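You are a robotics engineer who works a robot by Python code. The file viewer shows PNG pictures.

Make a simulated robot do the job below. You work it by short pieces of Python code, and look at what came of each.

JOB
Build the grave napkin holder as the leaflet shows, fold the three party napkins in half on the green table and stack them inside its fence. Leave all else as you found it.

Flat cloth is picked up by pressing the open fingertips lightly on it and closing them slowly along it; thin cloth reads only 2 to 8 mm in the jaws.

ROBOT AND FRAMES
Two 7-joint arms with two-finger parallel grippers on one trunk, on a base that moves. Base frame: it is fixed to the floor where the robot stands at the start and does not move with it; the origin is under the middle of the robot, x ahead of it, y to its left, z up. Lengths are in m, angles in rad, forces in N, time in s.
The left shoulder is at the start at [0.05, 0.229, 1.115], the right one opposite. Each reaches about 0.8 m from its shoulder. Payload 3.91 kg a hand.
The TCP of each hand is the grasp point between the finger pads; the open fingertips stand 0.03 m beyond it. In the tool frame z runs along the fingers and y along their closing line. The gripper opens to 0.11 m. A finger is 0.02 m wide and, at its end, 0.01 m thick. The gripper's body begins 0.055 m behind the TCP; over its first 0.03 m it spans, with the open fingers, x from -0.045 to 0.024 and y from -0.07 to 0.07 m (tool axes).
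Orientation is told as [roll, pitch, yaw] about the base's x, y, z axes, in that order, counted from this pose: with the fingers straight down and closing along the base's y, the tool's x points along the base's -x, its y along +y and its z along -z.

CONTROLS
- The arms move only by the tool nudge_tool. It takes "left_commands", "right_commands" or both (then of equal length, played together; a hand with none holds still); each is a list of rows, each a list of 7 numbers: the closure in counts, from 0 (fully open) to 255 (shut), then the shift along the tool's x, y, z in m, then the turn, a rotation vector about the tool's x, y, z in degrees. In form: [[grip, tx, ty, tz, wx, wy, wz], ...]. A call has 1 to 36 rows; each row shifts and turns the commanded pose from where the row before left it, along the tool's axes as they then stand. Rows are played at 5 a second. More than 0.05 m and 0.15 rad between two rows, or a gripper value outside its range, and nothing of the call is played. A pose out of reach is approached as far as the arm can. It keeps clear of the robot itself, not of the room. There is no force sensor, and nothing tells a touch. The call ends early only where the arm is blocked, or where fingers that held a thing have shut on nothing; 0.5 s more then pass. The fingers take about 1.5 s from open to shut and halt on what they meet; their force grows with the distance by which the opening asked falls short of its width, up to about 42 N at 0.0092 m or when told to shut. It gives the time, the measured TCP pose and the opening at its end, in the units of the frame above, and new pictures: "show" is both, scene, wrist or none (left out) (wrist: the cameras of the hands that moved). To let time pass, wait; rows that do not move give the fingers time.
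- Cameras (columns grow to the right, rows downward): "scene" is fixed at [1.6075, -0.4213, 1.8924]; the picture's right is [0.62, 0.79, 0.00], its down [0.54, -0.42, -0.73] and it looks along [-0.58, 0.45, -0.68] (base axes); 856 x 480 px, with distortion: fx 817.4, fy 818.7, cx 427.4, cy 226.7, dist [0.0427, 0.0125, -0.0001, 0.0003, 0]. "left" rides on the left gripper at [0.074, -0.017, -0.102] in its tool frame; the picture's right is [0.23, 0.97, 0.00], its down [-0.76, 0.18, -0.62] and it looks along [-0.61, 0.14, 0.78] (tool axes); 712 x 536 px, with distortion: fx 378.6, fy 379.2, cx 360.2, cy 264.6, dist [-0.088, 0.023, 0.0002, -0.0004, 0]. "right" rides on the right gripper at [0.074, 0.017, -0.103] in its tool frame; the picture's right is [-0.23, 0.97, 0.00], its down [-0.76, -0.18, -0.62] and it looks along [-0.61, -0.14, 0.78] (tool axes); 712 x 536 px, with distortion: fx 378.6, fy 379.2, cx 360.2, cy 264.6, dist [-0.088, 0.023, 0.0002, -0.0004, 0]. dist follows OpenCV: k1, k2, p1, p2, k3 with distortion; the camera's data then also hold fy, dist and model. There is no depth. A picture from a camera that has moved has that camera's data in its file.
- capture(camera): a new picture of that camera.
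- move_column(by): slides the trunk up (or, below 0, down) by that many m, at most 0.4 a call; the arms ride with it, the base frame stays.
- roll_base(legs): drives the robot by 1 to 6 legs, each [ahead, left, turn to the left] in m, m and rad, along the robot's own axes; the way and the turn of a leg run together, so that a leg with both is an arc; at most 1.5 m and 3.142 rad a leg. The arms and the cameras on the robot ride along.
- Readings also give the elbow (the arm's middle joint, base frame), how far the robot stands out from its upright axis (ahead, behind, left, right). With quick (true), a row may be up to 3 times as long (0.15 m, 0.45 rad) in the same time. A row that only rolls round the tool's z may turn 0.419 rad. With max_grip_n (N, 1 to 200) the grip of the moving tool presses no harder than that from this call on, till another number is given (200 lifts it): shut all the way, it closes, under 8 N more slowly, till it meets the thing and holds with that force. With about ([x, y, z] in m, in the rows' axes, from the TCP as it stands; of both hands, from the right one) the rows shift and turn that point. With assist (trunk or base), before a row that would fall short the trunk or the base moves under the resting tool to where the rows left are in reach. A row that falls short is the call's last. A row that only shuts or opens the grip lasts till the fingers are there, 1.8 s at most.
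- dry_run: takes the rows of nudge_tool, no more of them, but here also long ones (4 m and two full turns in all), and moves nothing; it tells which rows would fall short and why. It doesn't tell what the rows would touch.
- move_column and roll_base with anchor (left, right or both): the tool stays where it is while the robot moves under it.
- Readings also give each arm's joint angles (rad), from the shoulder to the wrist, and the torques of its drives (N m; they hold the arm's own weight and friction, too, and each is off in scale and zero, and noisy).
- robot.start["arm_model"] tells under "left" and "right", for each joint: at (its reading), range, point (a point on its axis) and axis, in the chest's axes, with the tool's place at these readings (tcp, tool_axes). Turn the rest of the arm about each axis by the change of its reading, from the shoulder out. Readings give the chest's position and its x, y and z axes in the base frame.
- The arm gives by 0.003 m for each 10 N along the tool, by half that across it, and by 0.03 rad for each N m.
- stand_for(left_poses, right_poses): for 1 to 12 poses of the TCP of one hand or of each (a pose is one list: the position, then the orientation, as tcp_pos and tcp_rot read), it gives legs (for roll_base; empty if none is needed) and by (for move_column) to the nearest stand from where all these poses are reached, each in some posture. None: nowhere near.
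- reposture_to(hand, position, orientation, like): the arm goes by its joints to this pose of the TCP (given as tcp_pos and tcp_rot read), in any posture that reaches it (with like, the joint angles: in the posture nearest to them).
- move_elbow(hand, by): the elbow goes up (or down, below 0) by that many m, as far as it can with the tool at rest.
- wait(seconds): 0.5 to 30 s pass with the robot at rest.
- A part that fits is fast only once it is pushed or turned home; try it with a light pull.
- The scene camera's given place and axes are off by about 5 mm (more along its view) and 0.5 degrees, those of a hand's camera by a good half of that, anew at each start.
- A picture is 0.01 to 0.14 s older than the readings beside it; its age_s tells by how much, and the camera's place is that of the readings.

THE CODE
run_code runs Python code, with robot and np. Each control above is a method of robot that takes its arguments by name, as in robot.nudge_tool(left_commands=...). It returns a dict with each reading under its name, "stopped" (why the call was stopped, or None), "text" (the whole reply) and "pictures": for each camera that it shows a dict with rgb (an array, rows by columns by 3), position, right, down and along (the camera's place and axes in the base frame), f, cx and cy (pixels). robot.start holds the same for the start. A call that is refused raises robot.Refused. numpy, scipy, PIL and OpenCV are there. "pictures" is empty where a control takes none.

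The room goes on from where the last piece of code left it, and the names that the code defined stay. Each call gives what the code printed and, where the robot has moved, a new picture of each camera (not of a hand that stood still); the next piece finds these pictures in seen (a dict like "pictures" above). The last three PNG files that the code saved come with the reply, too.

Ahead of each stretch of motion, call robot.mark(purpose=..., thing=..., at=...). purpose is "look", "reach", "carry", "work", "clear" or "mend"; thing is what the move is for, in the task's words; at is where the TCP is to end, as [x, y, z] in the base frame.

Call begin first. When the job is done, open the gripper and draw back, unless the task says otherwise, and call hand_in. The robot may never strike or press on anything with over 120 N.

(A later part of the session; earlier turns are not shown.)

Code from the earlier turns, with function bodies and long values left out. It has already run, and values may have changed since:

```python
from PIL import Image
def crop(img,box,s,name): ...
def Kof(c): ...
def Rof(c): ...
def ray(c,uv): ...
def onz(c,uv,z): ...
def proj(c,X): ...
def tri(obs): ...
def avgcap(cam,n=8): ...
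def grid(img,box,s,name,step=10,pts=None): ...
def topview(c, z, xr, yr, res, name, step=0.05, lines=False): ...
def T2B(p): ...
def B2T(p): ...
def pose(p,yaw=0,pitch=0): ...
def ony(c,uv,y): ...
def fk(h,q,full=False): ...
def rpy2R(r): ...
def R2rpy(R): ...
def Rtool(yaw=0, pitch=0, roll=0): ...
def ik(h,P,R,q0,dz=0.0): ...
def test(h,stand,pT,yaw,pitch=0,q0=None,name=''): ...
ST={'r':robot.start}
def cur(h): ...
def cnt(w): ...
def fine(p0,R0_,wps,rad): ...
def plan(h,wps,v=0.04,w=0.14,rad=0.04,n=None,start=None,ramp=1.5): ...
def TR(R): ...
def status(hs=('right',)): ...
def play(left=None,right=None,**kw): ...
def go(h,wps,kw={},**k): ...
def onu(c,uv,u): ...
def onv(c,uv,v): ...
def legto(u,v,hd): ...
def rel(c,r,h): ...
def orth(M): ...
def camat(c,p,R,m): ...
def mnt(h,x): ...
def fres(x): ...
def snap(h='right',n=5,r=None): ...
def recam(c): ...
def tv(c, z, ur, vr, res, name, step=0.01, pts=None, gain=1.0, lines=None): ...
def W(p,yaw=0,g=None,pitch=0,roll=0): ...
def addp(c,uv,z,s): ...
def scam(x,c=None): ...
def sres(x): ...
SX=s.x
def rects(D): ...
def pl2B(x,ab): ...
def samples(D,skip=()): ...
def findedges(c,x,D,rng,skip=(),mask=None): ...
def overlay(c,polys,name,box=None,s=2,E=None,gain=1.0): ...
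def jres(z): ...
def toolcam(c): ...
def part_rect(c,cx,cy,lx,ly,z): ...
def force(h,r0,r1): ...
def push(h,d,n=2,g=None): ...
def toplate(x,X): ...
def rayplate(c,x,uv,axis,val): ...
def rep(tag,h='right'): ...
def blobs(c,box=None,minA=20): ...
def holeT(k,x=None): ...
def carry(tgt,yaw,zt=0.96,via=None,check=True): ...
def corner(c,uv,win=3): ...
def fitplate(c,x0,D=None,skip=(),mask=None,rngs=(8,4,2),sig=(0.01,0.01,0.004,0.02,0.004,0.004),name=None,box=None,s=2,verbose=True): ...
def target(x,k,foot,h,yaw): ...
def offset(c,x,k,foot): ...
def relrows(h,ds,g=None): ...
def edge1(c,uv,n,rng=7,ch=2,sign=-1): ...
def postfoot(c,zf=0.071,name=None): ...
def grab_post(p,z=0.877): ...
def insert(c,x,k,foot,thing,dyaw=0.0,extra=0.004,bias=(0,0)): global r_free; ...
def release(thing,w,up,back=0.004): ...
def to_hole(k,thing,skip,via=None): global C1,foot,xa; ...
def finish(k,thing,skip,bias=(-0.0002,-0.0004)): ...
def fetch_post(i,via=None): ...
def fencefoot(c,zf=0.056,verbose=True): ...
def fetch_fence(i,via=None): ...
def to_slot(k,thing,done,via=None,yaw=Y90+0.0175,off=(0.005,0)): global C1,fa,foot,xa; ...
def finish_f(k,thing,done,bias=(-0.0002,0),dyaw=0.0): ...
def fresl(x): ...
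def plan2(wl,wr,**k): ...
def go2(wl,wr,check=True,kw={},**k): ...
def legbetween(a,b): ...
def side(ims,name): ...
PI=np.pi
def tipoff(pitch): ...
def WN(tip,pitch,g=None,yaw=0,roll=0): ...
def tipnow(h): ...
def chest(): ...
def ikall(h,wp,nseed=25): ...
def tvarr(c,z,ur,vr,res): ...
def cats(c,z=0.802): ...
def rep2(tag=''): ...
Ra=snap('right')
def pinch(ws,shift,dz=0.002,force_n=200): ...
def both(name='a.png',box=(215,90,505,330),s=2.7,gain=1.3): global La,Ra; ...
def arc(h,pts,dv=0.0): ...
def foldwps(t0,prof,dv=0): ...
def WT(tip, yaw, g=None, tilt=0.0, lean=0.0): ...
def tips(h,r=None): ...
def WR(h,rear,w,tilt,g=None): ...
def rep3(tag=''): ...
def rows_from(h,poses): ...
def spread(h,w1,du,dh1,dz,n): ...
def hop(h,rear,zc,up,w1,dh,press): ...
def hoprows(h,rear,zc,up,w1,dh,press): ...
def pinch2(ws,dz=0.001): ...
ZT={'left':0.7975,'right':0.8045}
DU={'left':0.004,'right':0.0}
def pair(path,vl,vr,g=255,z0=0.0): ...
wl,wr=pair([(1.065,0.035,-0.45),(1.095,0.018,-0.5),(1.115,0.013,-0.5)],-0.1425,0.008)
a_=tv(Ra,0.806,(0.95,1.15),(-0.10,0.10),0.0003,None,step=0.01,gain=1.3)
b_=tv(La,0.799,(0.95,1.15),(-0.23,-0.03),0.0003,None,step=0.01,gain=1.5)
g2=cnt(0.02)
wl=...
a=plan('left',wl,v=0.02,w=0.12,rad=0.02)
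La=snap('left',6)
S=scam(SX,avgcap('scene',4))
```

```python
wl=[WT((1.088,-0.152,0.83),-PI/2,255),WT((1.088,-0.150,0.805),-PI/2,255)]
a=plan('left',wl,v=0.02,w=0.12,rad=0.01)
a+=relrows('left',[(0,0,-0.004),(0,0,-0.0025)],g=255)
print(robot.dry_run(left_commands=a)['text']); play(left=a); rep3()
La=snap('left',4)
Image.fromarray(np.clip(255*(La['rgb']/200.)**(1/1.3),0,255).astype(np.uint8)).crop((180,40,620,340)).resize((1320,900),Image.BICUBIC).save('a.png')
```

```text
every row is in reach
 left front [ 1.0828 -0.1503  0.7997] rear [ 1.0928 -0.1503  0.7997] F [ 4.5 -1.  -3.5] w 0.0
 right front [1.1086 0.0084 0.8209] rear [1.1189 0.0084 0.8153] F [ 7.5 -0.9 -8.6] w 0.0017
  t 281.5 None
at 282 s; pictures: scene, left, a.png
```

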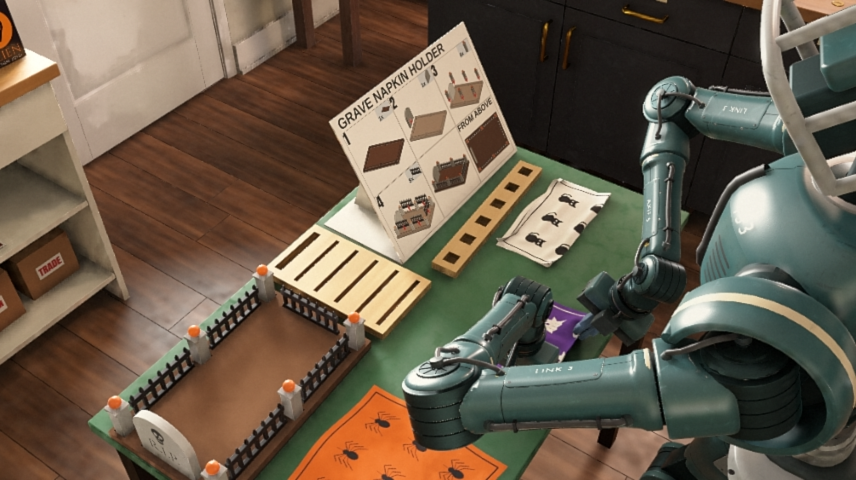

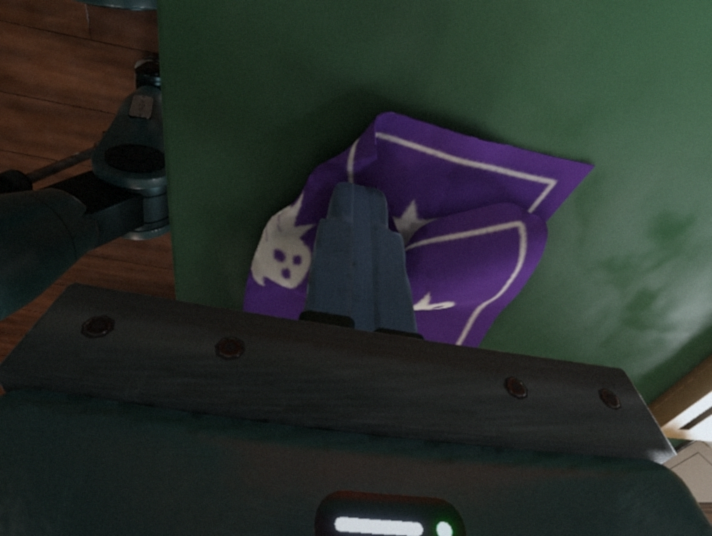

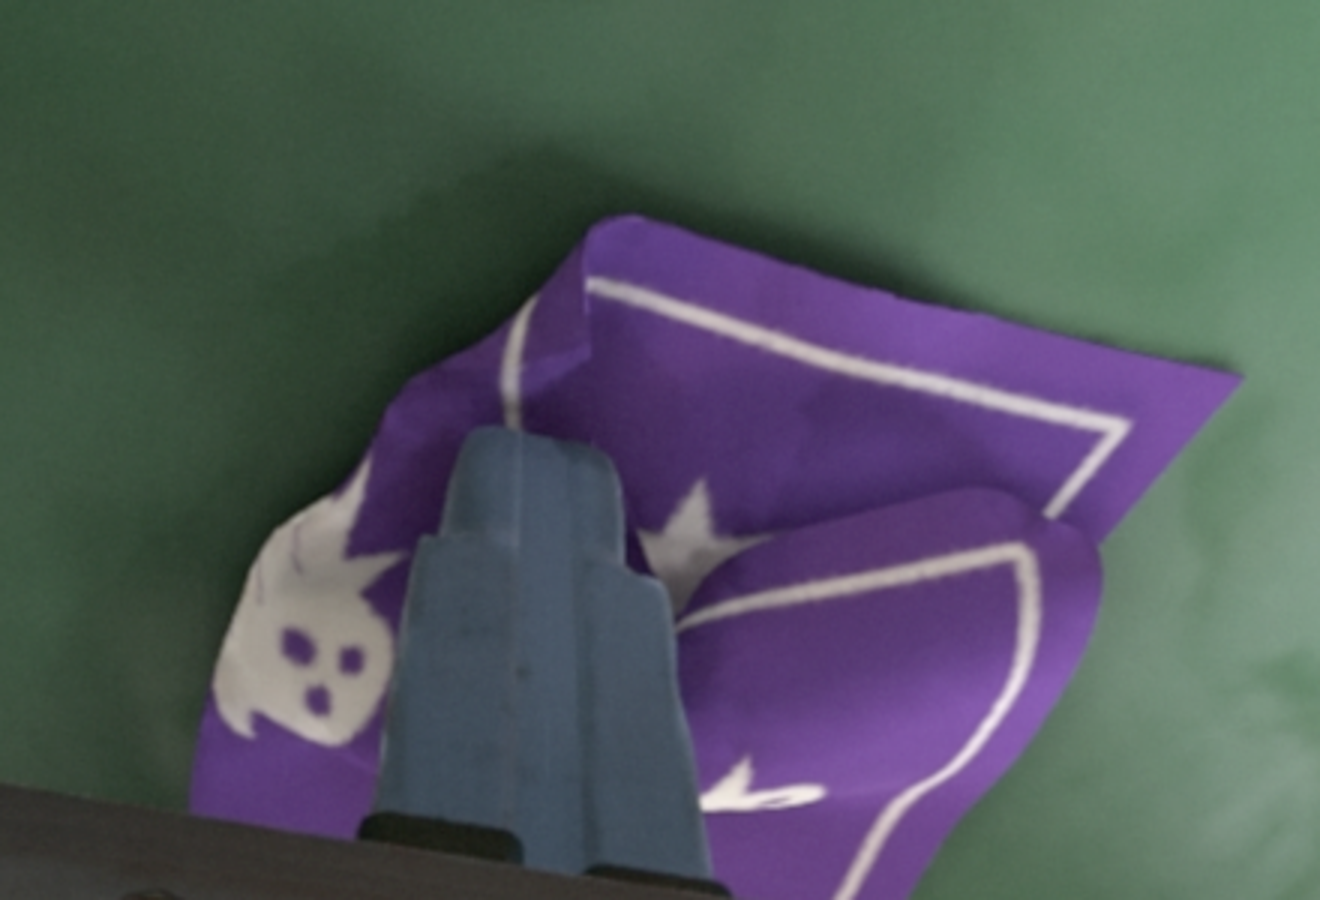

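```python
a=relrows('left',[(0.002,-0.002,-0.0007)]+[(0.004,-0.0043,0)]*6,g=255)
play(left=a); rep3()
La=snap('left',4)
Image.fromarray(np.clip(255*(La['rgb']/200.)**(1/1.3),0,255).astype(np.uint8)).crop((220,60,660,360)).resize((1320,900),Image.BICUBIC).save('a.png')
tv(La,0.800,(0.95,1.15),(-0.23,-0.03),0.00025,'b.png',step=0.01,gain=1.6)
```

```text
left front [ 1.1077 -0.1762  0.8001] rear [ 1.1177 -0.1762  0.8001] F [ 8.3 -6.7 -5.8] w 0.0
 right front [1.1086 0.0084 0.8208] rear [1.1189 0.0084 0.8152] F [ 7.1 -0.3 -8.1] w 0.0017
  t 283.2 None
at 283 s; pictures: scene, left, a.png, b.png
```

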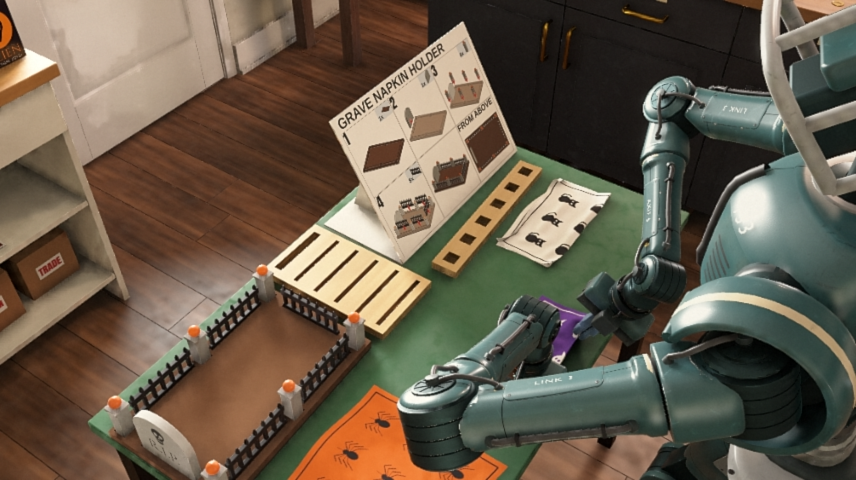

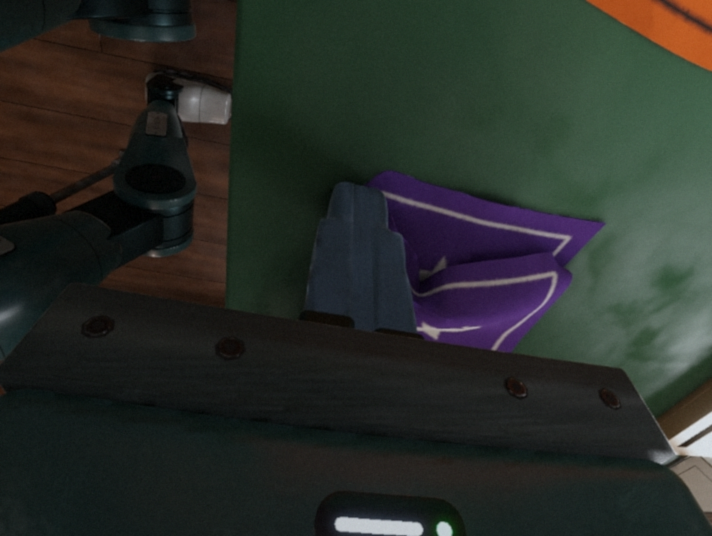

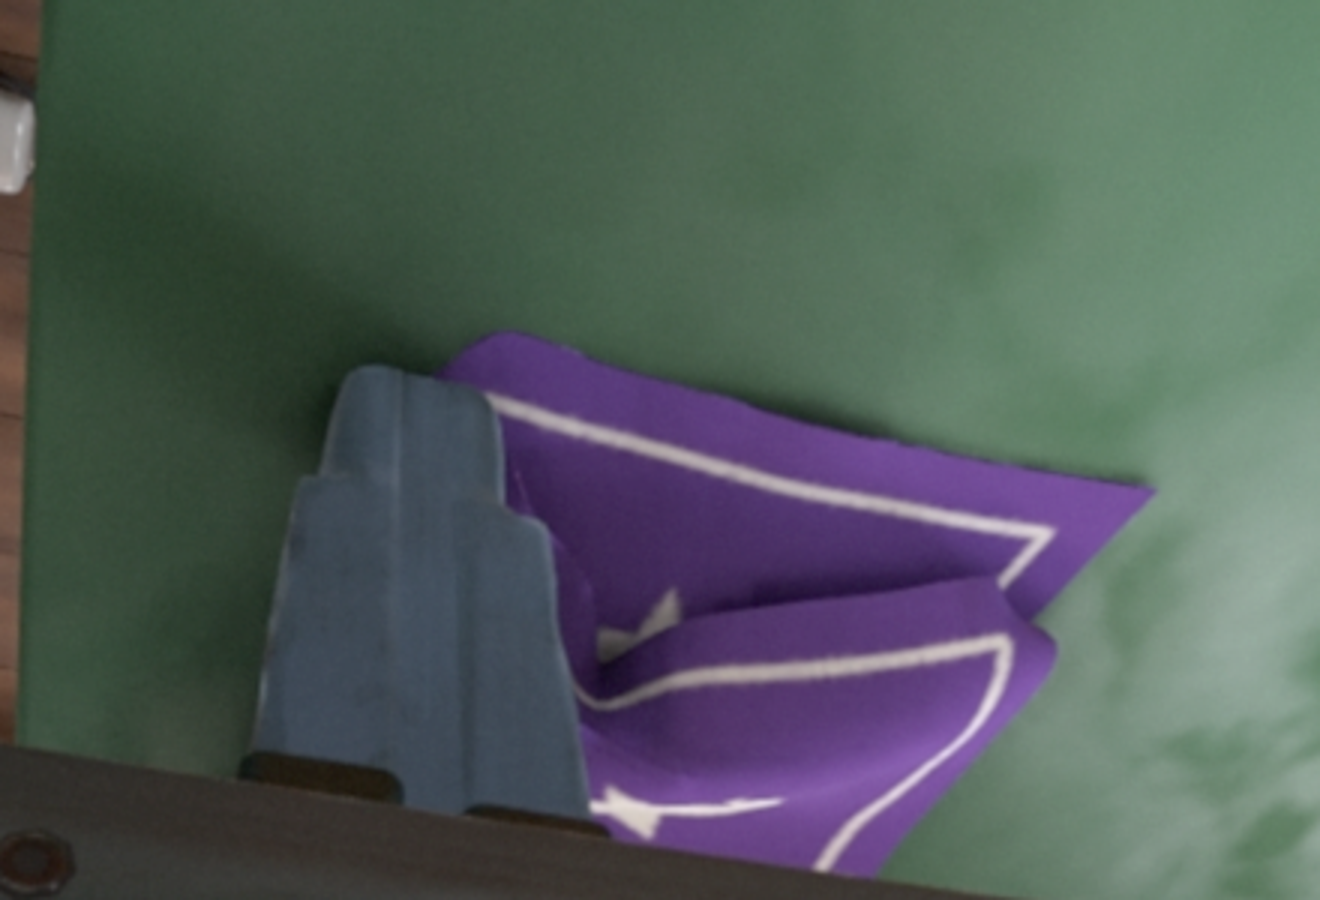

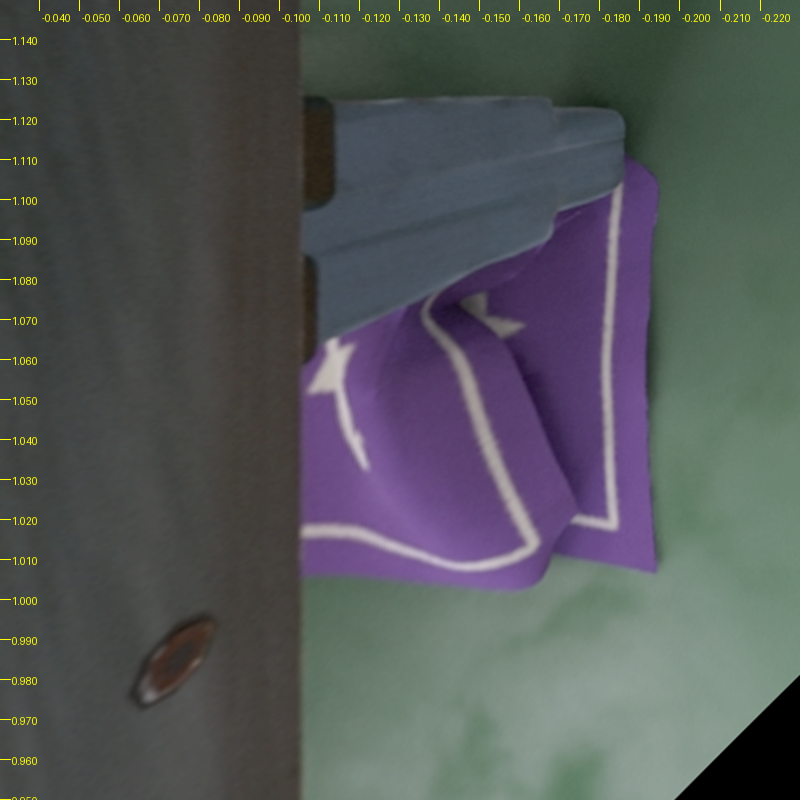

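```python
g2=cnt(0.02)
wl=[WT((1.113,-0.177,0.83),-PI/2,255),WT((1.06,-0.152,0.85),-PI/2,g2)]
a=plan('left',wl,v=0.02,w=0.12,rad=0.015)
play(left=a); rep3()
L1=La; La=snap('left',6)
Image.fromarray(np.clip(255*(La['rgb']/200.)**(1/1.3),0,255).astype(np.uint8)).crop((180,40,560,340)).resize((1330,1050),Image.BICUBIC).save('a.png')
tv(La,0.800,(0.95,1.15),(-0.23,-0.03),0.00025,'b.png',step=0.01,gain=1.6)
```

```text
left front [ 1.0459 -0.1535  0.8474] rear [ 1.076  -0.1536  0.8474] F [ 2.1 -1.4 -2.8] w 0.0201
 right front [1.1085 0.0084 0.8208] rear [1.1188 0.0085 0.8152] F [ 8.3  1.1 -5.2] w 0.0017
  t 284.9 None
at 285 s; pictures: scene, left, a.png, b.png
```

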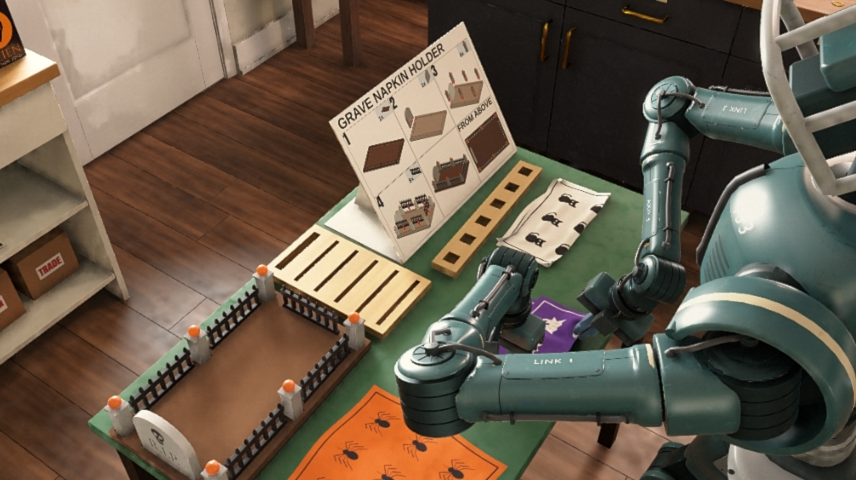

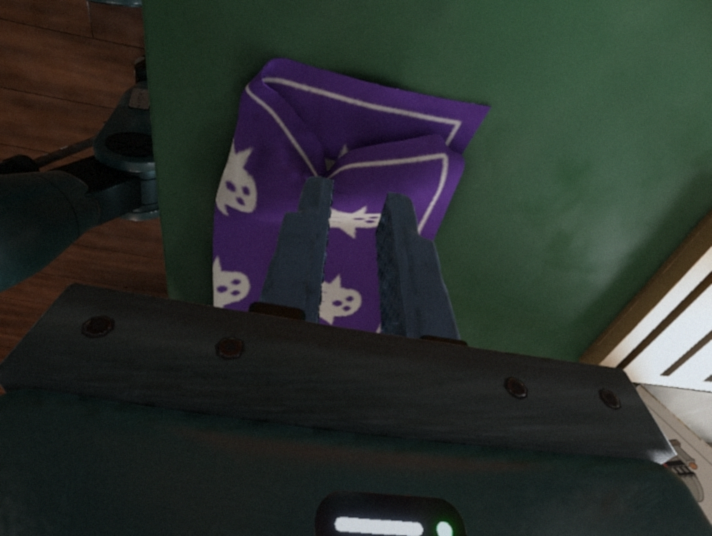

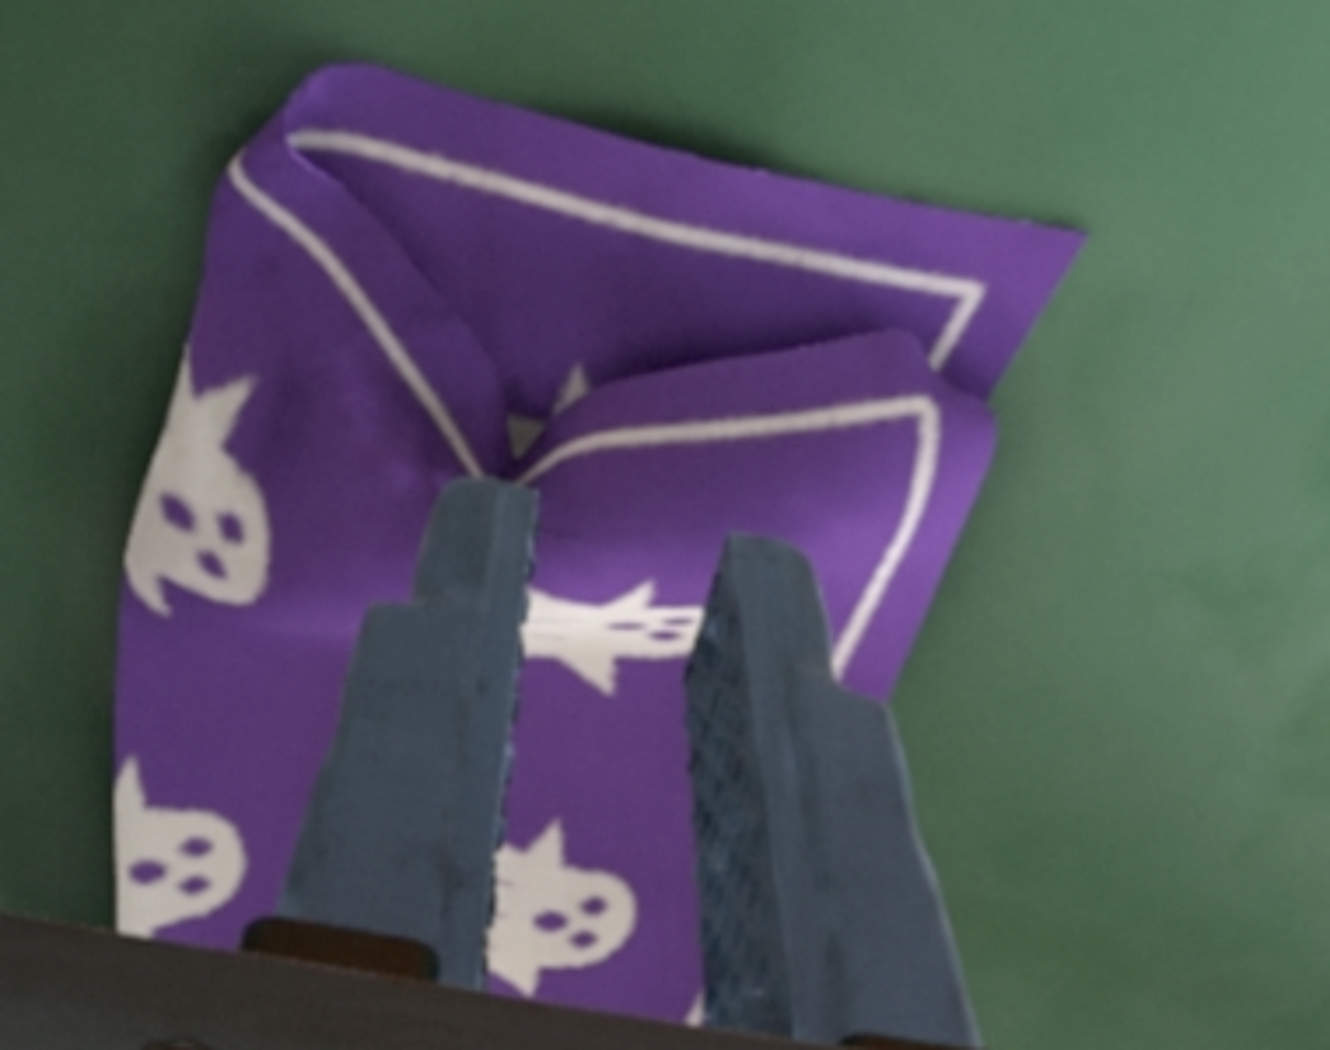

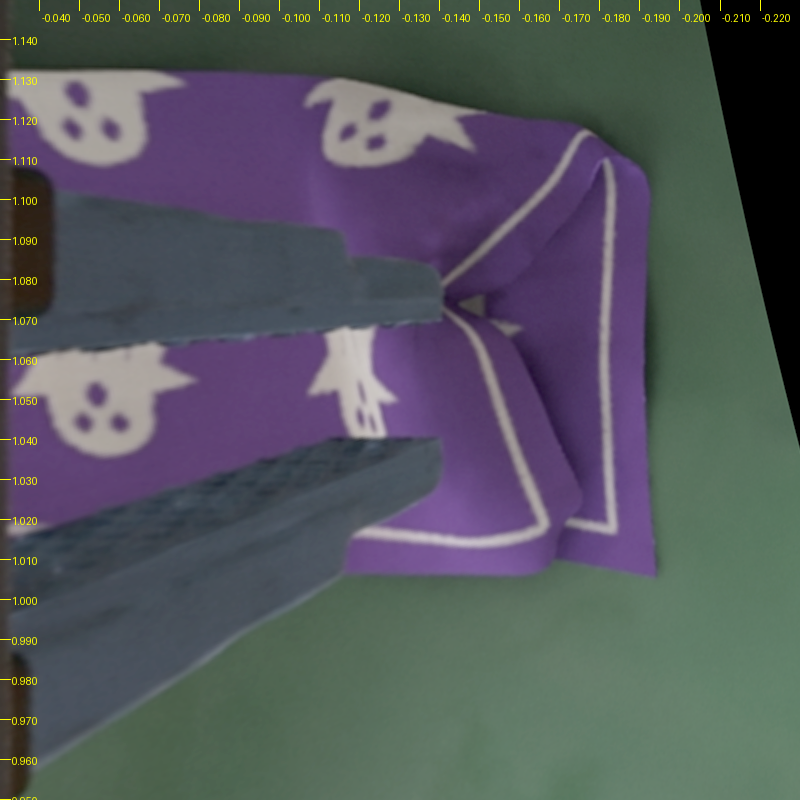

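```python
def p1(x,y): return (220+x/3-0.33,60+y/3-0.33)
def p2(x,y): return (180+x/3.5-0.36,40+y/3.5-0.36)
for n,a,b in [('border corner',p1(1003,640),p2(928,403)),('bottom corner',p1(1155,490),p2(1088,233)),('arm tip',p1(607,787),p2(652,582)),('edge near corner',p1(992,578),p2(900,330)),('front edge',p1(1057,650),p2(995,415))]:
    try: print(n,tri([L1,La],[a,b]))
    except Exception as e: print(e)
```

```text
tri() takes 1 positional argument but 2 were given
tri() takes 1 positional argument but 2 were given
tri() takes 1 positional argument but 2 were given
tri() takes 1 positional argument but 2 were given
tri() takes 1 positional argument but 2 were given
at 285 s; pictures: none, as the robot has not moved
```

```python
for n,a,b in [('border corner',p1(1003,640),p2(928,403)),('bottom corner',p1(1155,490),p2(1088,233)),('arm tip',p1(607,787),p2(652,582)),('edge near corner',p1(992,578),p2(900,330)),('front edge',p1(1057,650),p2(995,415))]:
    X,e=tri([(L1,a),(La,b)]); print(n,np.round(B2T(X),4),e)
print(B2T(La['position']),B2T(L1['position']))
```

```text
border corner [ 1.021  -0.1691  0.8082] [0.0001, 0.0001]
bottom corner [ 1.0052 -0.1934  0.7981] [0.0003, 0.0003]
arm tip [ 1.0557 -0.1202  0.7951] [0.0087, 0.0087]
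edge near corner [ 1.0275 -0.1775  0.8063] [0.0003, 0.0003]
front edge [ 1.0114 -0.1694  0.808 ] [0.0003, 0.0003]
[ 1.0764 -0.2274  0.9807] [ 1.1294 -0.251   0.9327]
at 285 s; pictures: none, as the robot has not moved
```

```python
wl=[WT((1.068,-0.167,0.826),-PI/2,cnt(0.036)),WT((1.068,-0.158,0.805),-PI/2,cnt(0.036))]
a=plan('left',wl,v=0.015,w=0.12,rad=0.008)
a+=relrows('left',[(0,0.001,-0.004),(0,0,-0.003)],g=cnt(0.036))
play(left=a); rep3('press')
a=[]
for k in range(1,7): a+=relrows('left',[(-0.0003,-0.0037,0)],g=cnt(0.036+0.0035*min(k,4)))
a+=relrows('left',[(0,0,0.004),(0,0,0.012),(0,0,0.016),(0,0.005,0.014)],g=cnt(0.05))
play(left=a); rep3('up')
L1=La; La=snap('left',6)
Image.fromarray(np.clip(255*(La['rgb']/200.)**(1/1.3),0,255).astype(np.uint8)).crop((180,40,560,340)).resize((1330,1050),Image.BICUBIC).save('a.png')
tv(La,0.800,(0.95,1.15),(-0.23,-0.03),0.00025,'b.png',step=0.01,gain=1.6)
```

```text
press left front [ 1.045  -0.1572  0.7995] rear [ 1.091  -0.157   0.7995] F [ 3.   1.  -7.5] w 0.036
press right front [1.1086 0.0084 0.821 ] rear [1.1189 0.0084 0.8154] F [ 8.3 -0.7 -8.8] w 0.0017
  t 286.5 None
up left front [ 1.0362 -0.1745  0.8445] rear [ 1.096  -0.1742  0.8445] F [ 1.5 -0.  -3.8] w 0.0498
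up right front [1.1085 0.0086 0.8208] rear [1.1187 0.0086 0.8152] F [ 7.7 -0.4 -7.8] w 0.0017
  t 288.9 None
at 289 s; pictures: scene, left, a.png, b.png
```

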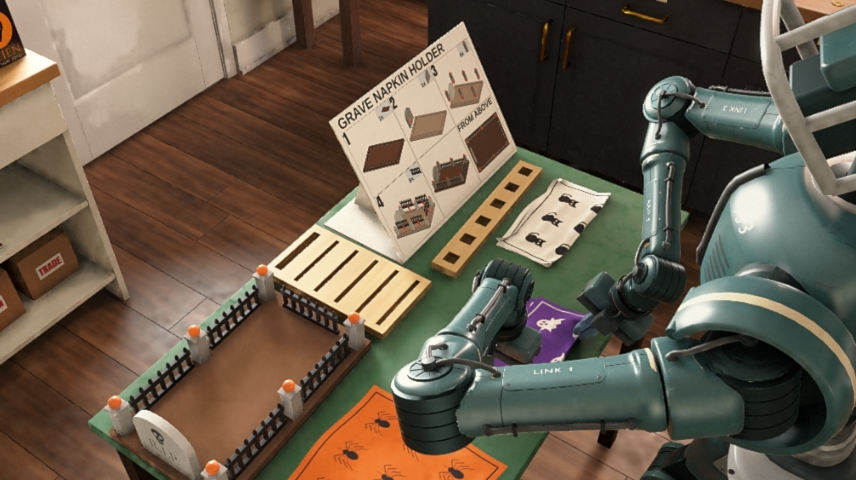

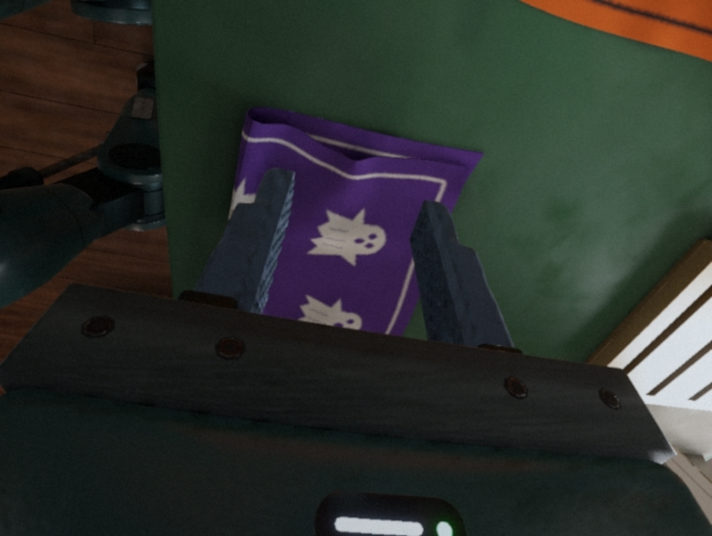

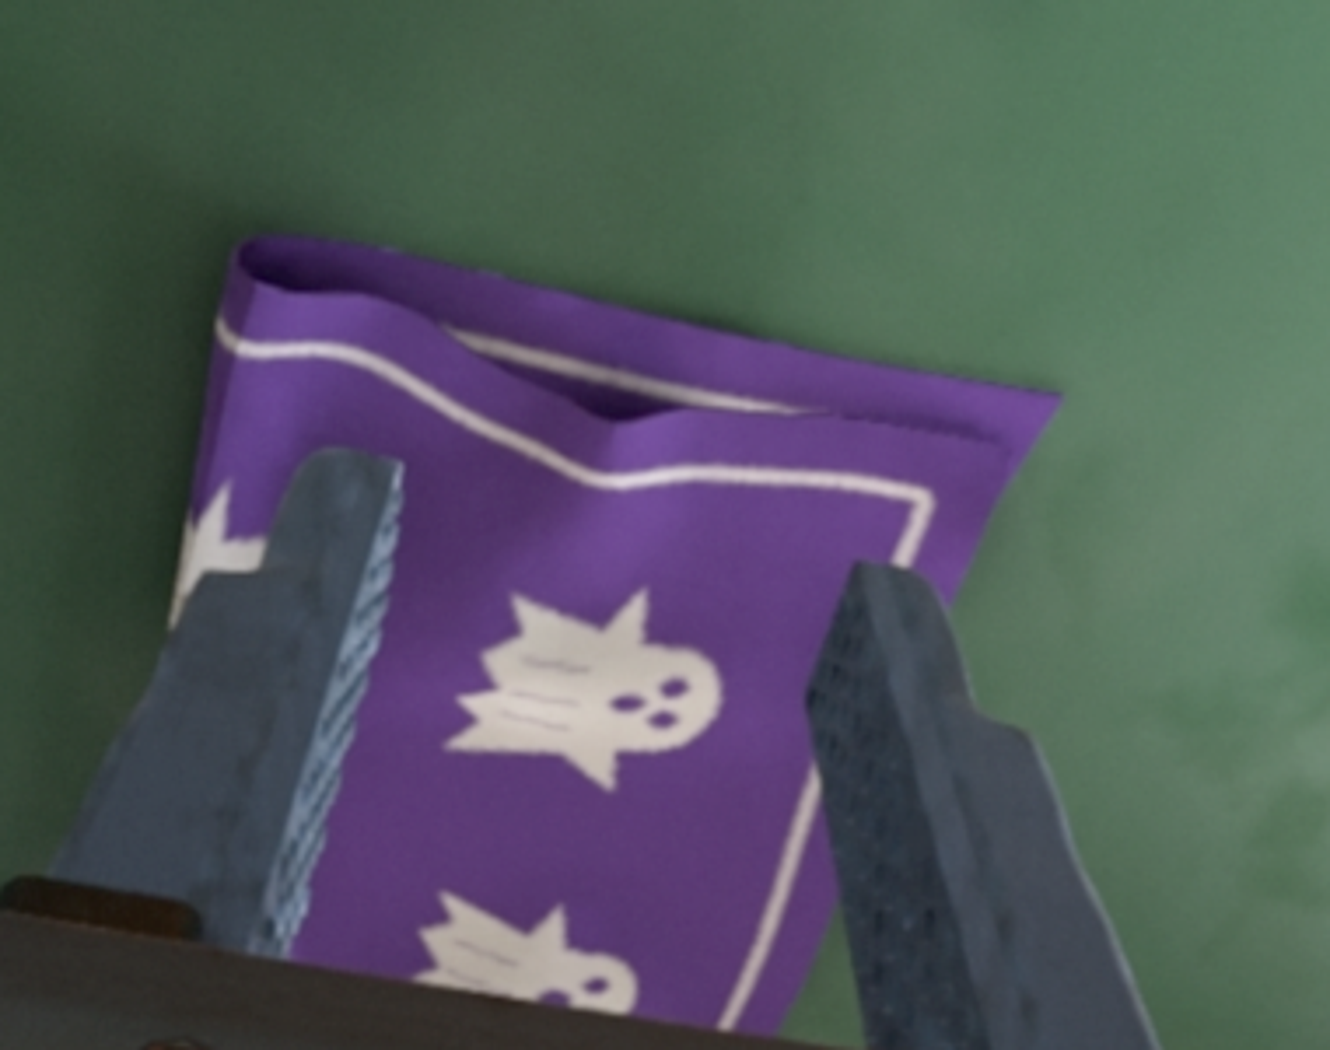

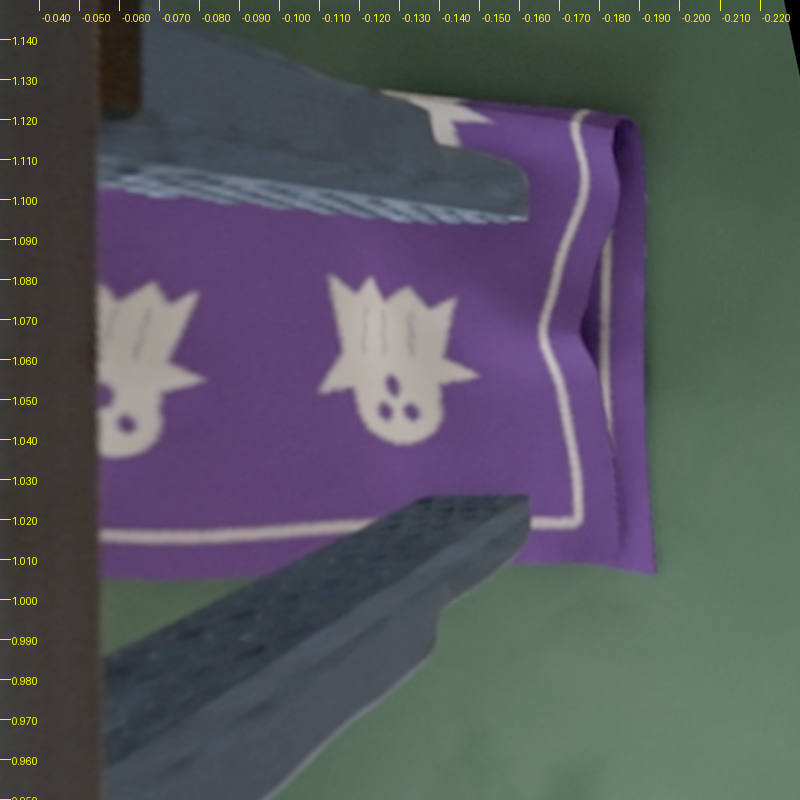

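```python
robot.mark(purpose='clear',thing='purple party napkin',at=list(map(float,T2B([1.06,0.035,0.885]))))
play(right=[[g2,0,0,0,0,0,0]])
wr=[WT((1.13,0.0085,0.845),PI/2,g2,tilt=-0.45),WT((1.10,0.025,0.865),PI/2,g2,tilt=-0.15),WT((1.06,0.035,0.86),PI/2,cnt(0.034),tilt=0)]
a=plan('right',wr,v=0.025,w=0.13,rad=0.02); print(robot.dry_run(right_commands=a)['text']); play(right=a); rep3()
Ra=snap('right',6)
Image.fromarray(np.clip(255*(Ra['rgb']/255.)**(1/1.3),0,255).astype(np.uint8)).crop((180,40,560,340)).resize((1330,1050),Image.BICUBIC).save('a.png')
tv(Ra,0.807,(0.95,1.15),(-0.10,0.10),0.00025,'b.png',step=0.01,gain=1.4)
```

```text
every row is in reach
 left front [ 1.0362 -0.1747  0.844 ] rear [ 1.0959 -0.1744  0.844 ] F [ 2.9 -0.5 -3.3] w 0.0498
 right front [1.0387 0.0348 0.8601] rear [1.0824 0.0347 0.8601] F [ 2.8 -1.  -3.9] w 0.0337
  t 291.7 None
at 292 s; pictures: scene, right, a.png, b.png
```

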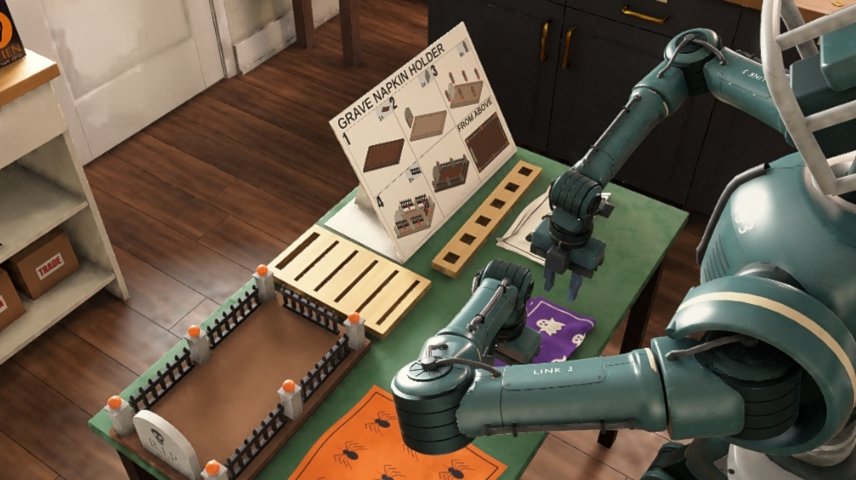

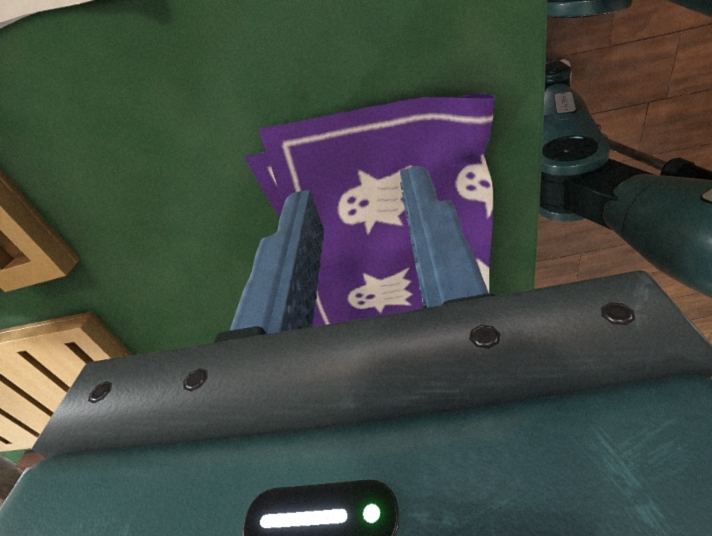

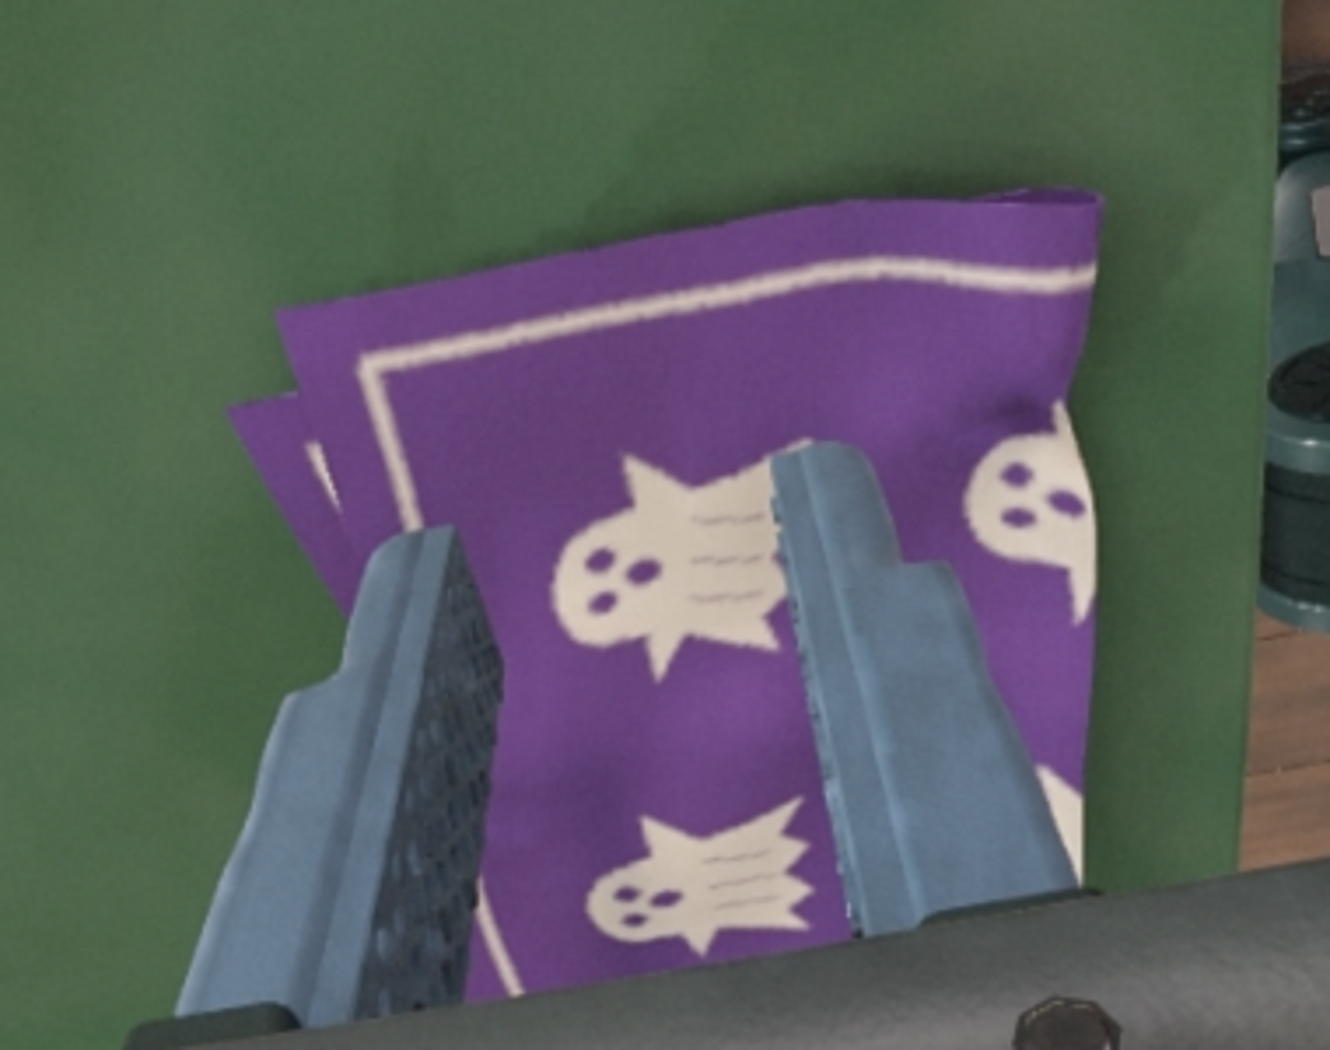

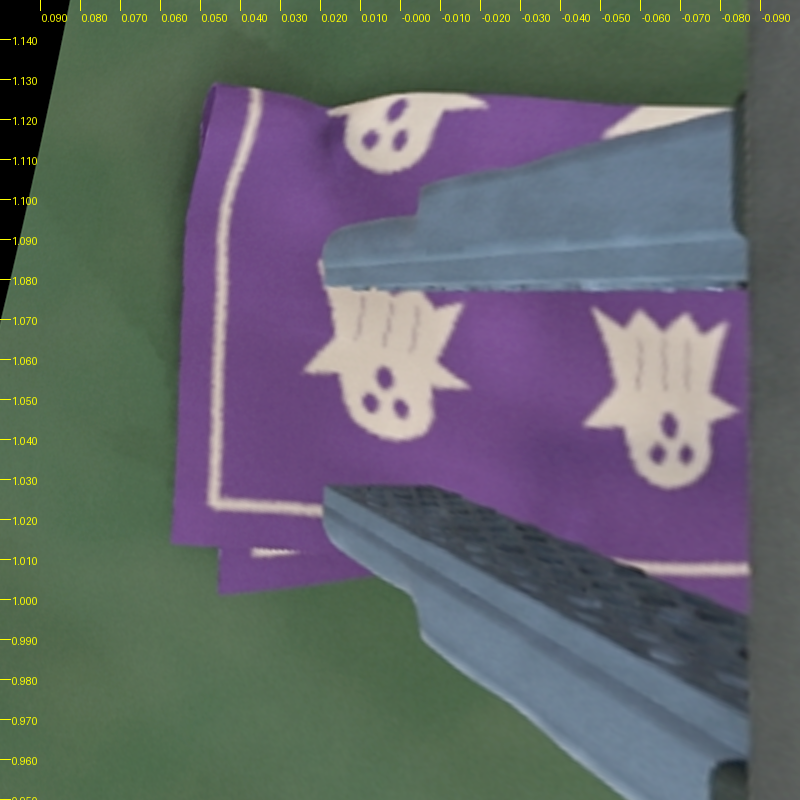

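```python
leg=legto(1.40,-0.385,PI); print(leg)
robot.mark(purpose='reach',thing='orange party napkin',at=list(map(float,T2B([1.02,-0.285,0.835]))))
ST['r']=robot.roll_base(legs=[list(map(float,leg))]); status(('left','right')); r_free=ST['r']
print(ST['r']['text'][:600])
both('a.png',box=(0,0,712,400),s=1.15)
a_=tv(Ra,0.805,(0.86,1.18),(-0.46,-0.22),0.0004,None,step=0.02,gain=1.3); b_=tv(La,0.798,(0.86,1.18),(-0.56,-0.32),0.0004,None,step=0.02,gain=1.5)
side([a_,b_],'b.png')
```

```text
[0.04022388591049552, 0.31802583385977706, -0.0006305225633607137]
left T [ 1.0291 -0.4691  0.8739] rpy [ 0.    -0.004  1.576] w 0.0498 elb [ 1.093 -0.746  1.165] q [1.328, 0.583, -1.861, 1.906, 1.225, -1.246, -0.157] tq [14.36, 0.09, 6.69, 0.54, -0.05, -0.2, 0.05]
right T [ 1.0237 -0.2597  0.8897] rpy [-0.002 -0.005 -1.572] w 0.0337 elb [1.083 0.015 1.191] q [1.435, 0.555, -1.932, 1.911, 1.3, -1.204, -0.14] tq [14.84, -1.07, 8.78, -0.21, 0.34, -0.24, -0.24]
t 298.8 chest [ 1.403  -0.3618  1.2352] hd -3.139 stopped stopped in leg 1: the robot was blocked (the scanner: something stands in the base's way); the commanded pose is now the measured one
time: 298.8
left_tcp_pos: [1.1222, -0.1407, 0.8739]
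left_tcp_rot: [0.0, -0.004, 1.879]
left_width: 0.0498
left_joint angles: [1.328, 0.583, -1.861, 1.906, 1.225, -1.246, -0.157]
left_joint torques: [14.36, 0.09, 6.69, 0.54, -0.05, -0.2, 0.05]
left_elbow: [1.266, -0.3861, 1.1651]
right_tcp_pos: [1.0546, 0.0576, 0.8897]
right_tcp_rot: [-0.002, -0.005, -1.269]
right_width: 0.0337
right_joint angles: [1.435, 0.555, -1.932, 1.911, 1.3, -1.204, -0.14]
right_joint torques: [14.84, -1.07, 8.78, -0.21, 0.34, -0.24, -0.24]
right_elbow: [1.029, 0.3369, 1.1912]
trunk travel left (down, up): [-0.455, 0.048
at 299 s; pictures: scene, right, left, a.png, b.png
```

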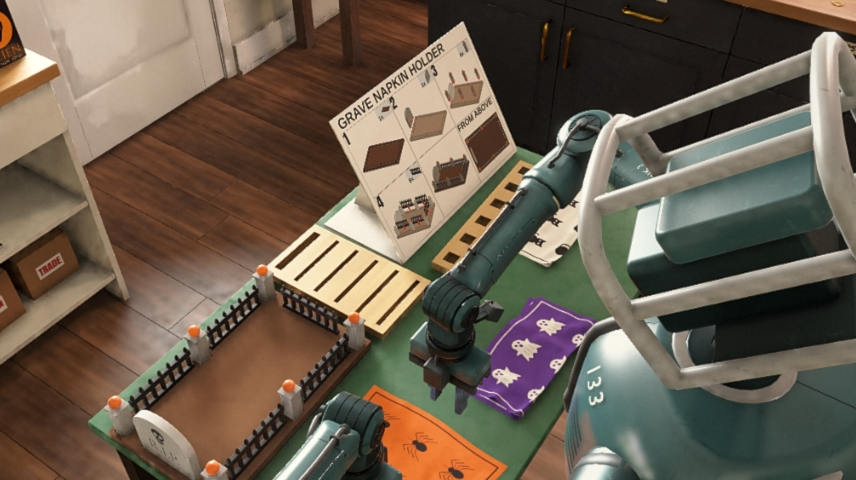

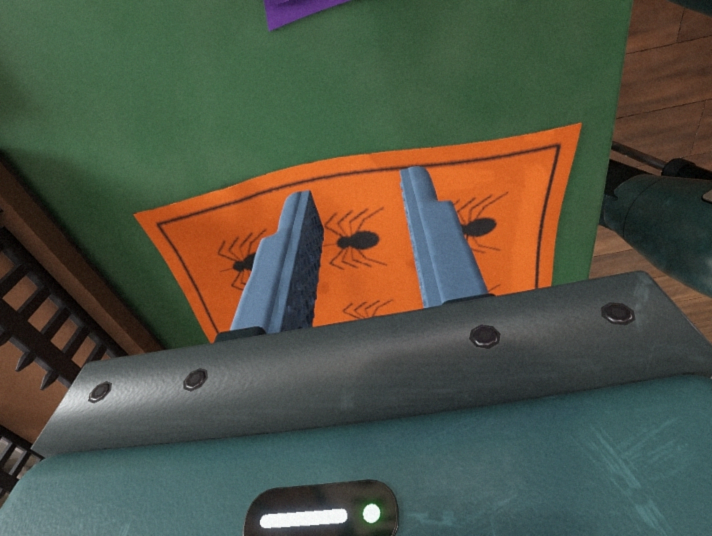

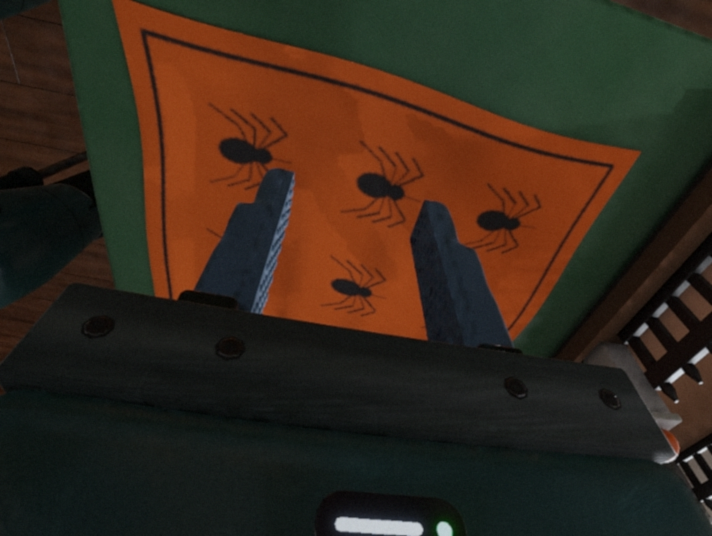

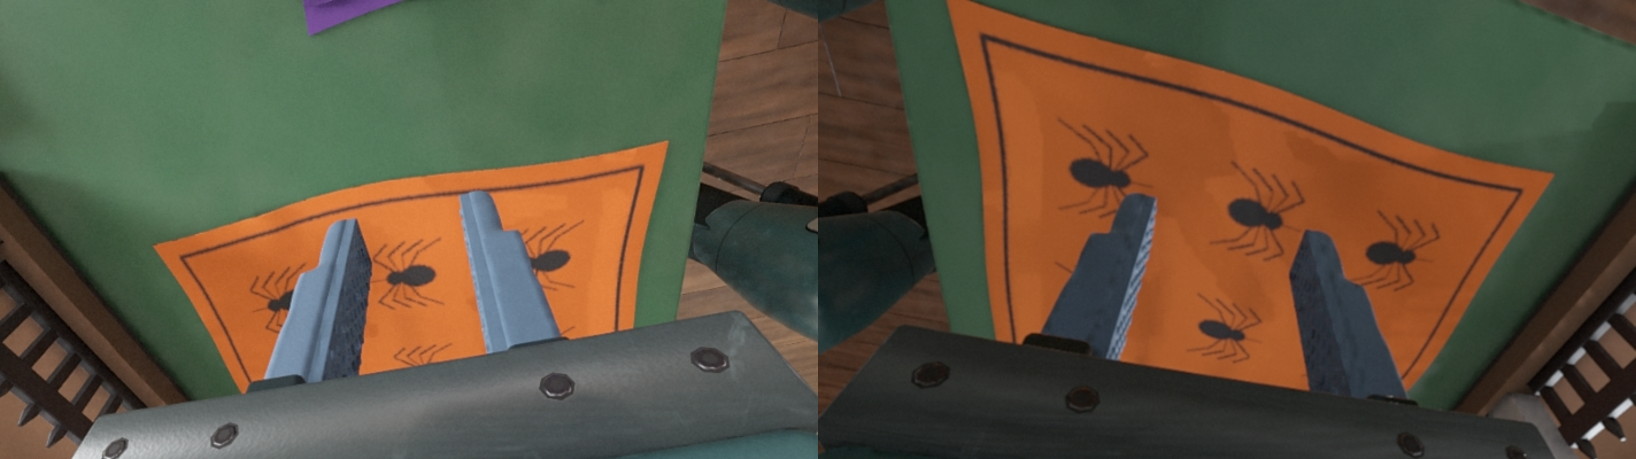

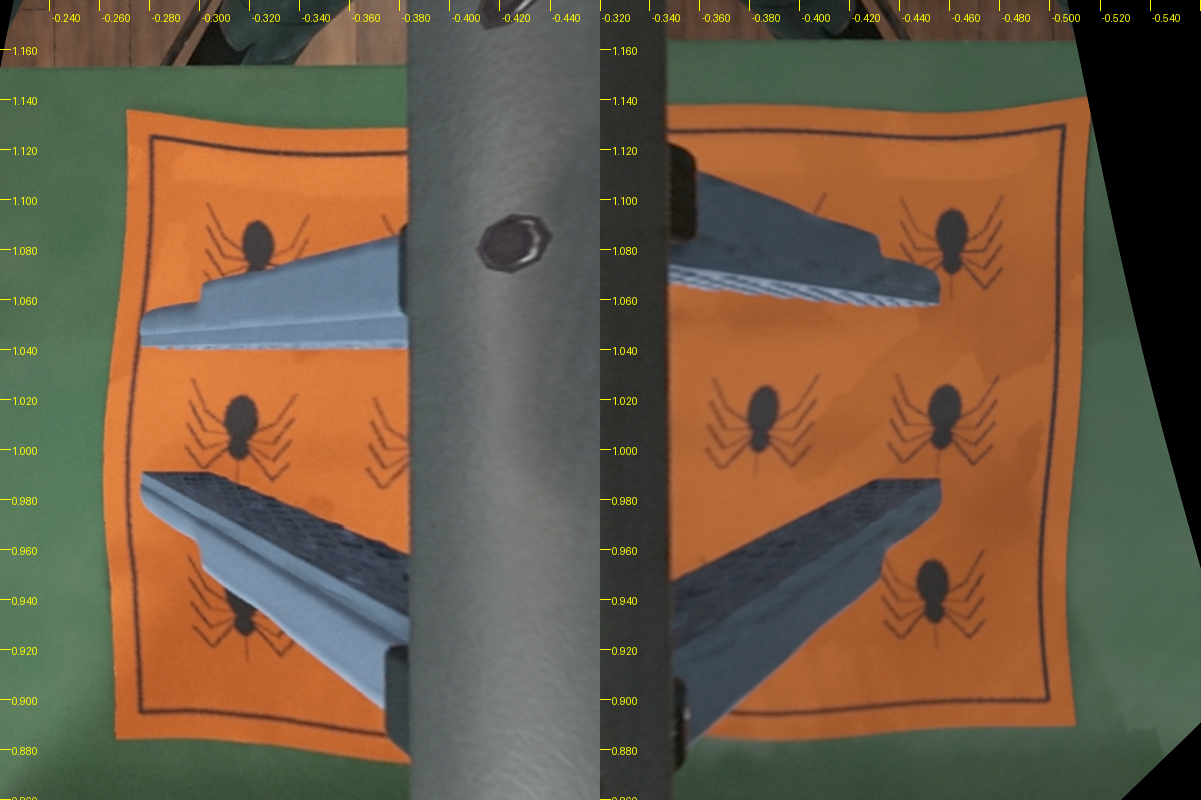

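```python
gp=cnt(0.036)
wl=[WT((1.014,-0.491,0.822),-PI/2,gp),WT((1.014,-0.491,0.804),-PI/2,gp)]
wr=[WT((1.009,-0.282,0.83),PI/2,gp),WT((1.009,-0.282,0.811),PI/2,gp)]
a,b=plan2(wl,wr,v=0.018,w=0.1,rad=0.012)
a+=relrows('left',[(0,0,-0.004),(0,0,-0.0035)],g=gp); b+=relrows('right',[(0,0,-0.004),(0,0,-0.0035)],g=gp)
print(len(a),robot.dry_run(left_commands=a,right_commands=b)['text'])
play(left=a,right=b); rep3('down')
both('a.png',box=(130,20,580,350),s=1.8)
a_=tv(Ra,0.805,(0.92,1.10),(-0.38,-0.22),0.00025,None,step=0.01,gain=1.3); b_=tv(La,0.798,(0.92,1.10),(-0.55,-0.39),0.00025,None,step=0.01,gain=1.5)
side([a_,b_],'b.png')
```

```text
7 every row is in reach
down left front [ 0.9914 -0.4909  0.7987] rear [ 1.0374 -0.4909  0.7989] F [-0.6  0.9 -6.5] w 0.036
down right front [ 0.9865 -0.2822  0.8052] rear [ 1.0321 -0.2824  0.8052] F [ 2.   1.  -1.4] w 0.0356
  t 300.9 None
at 301 s; pictures: scene, right, left, a.png, b.png
```

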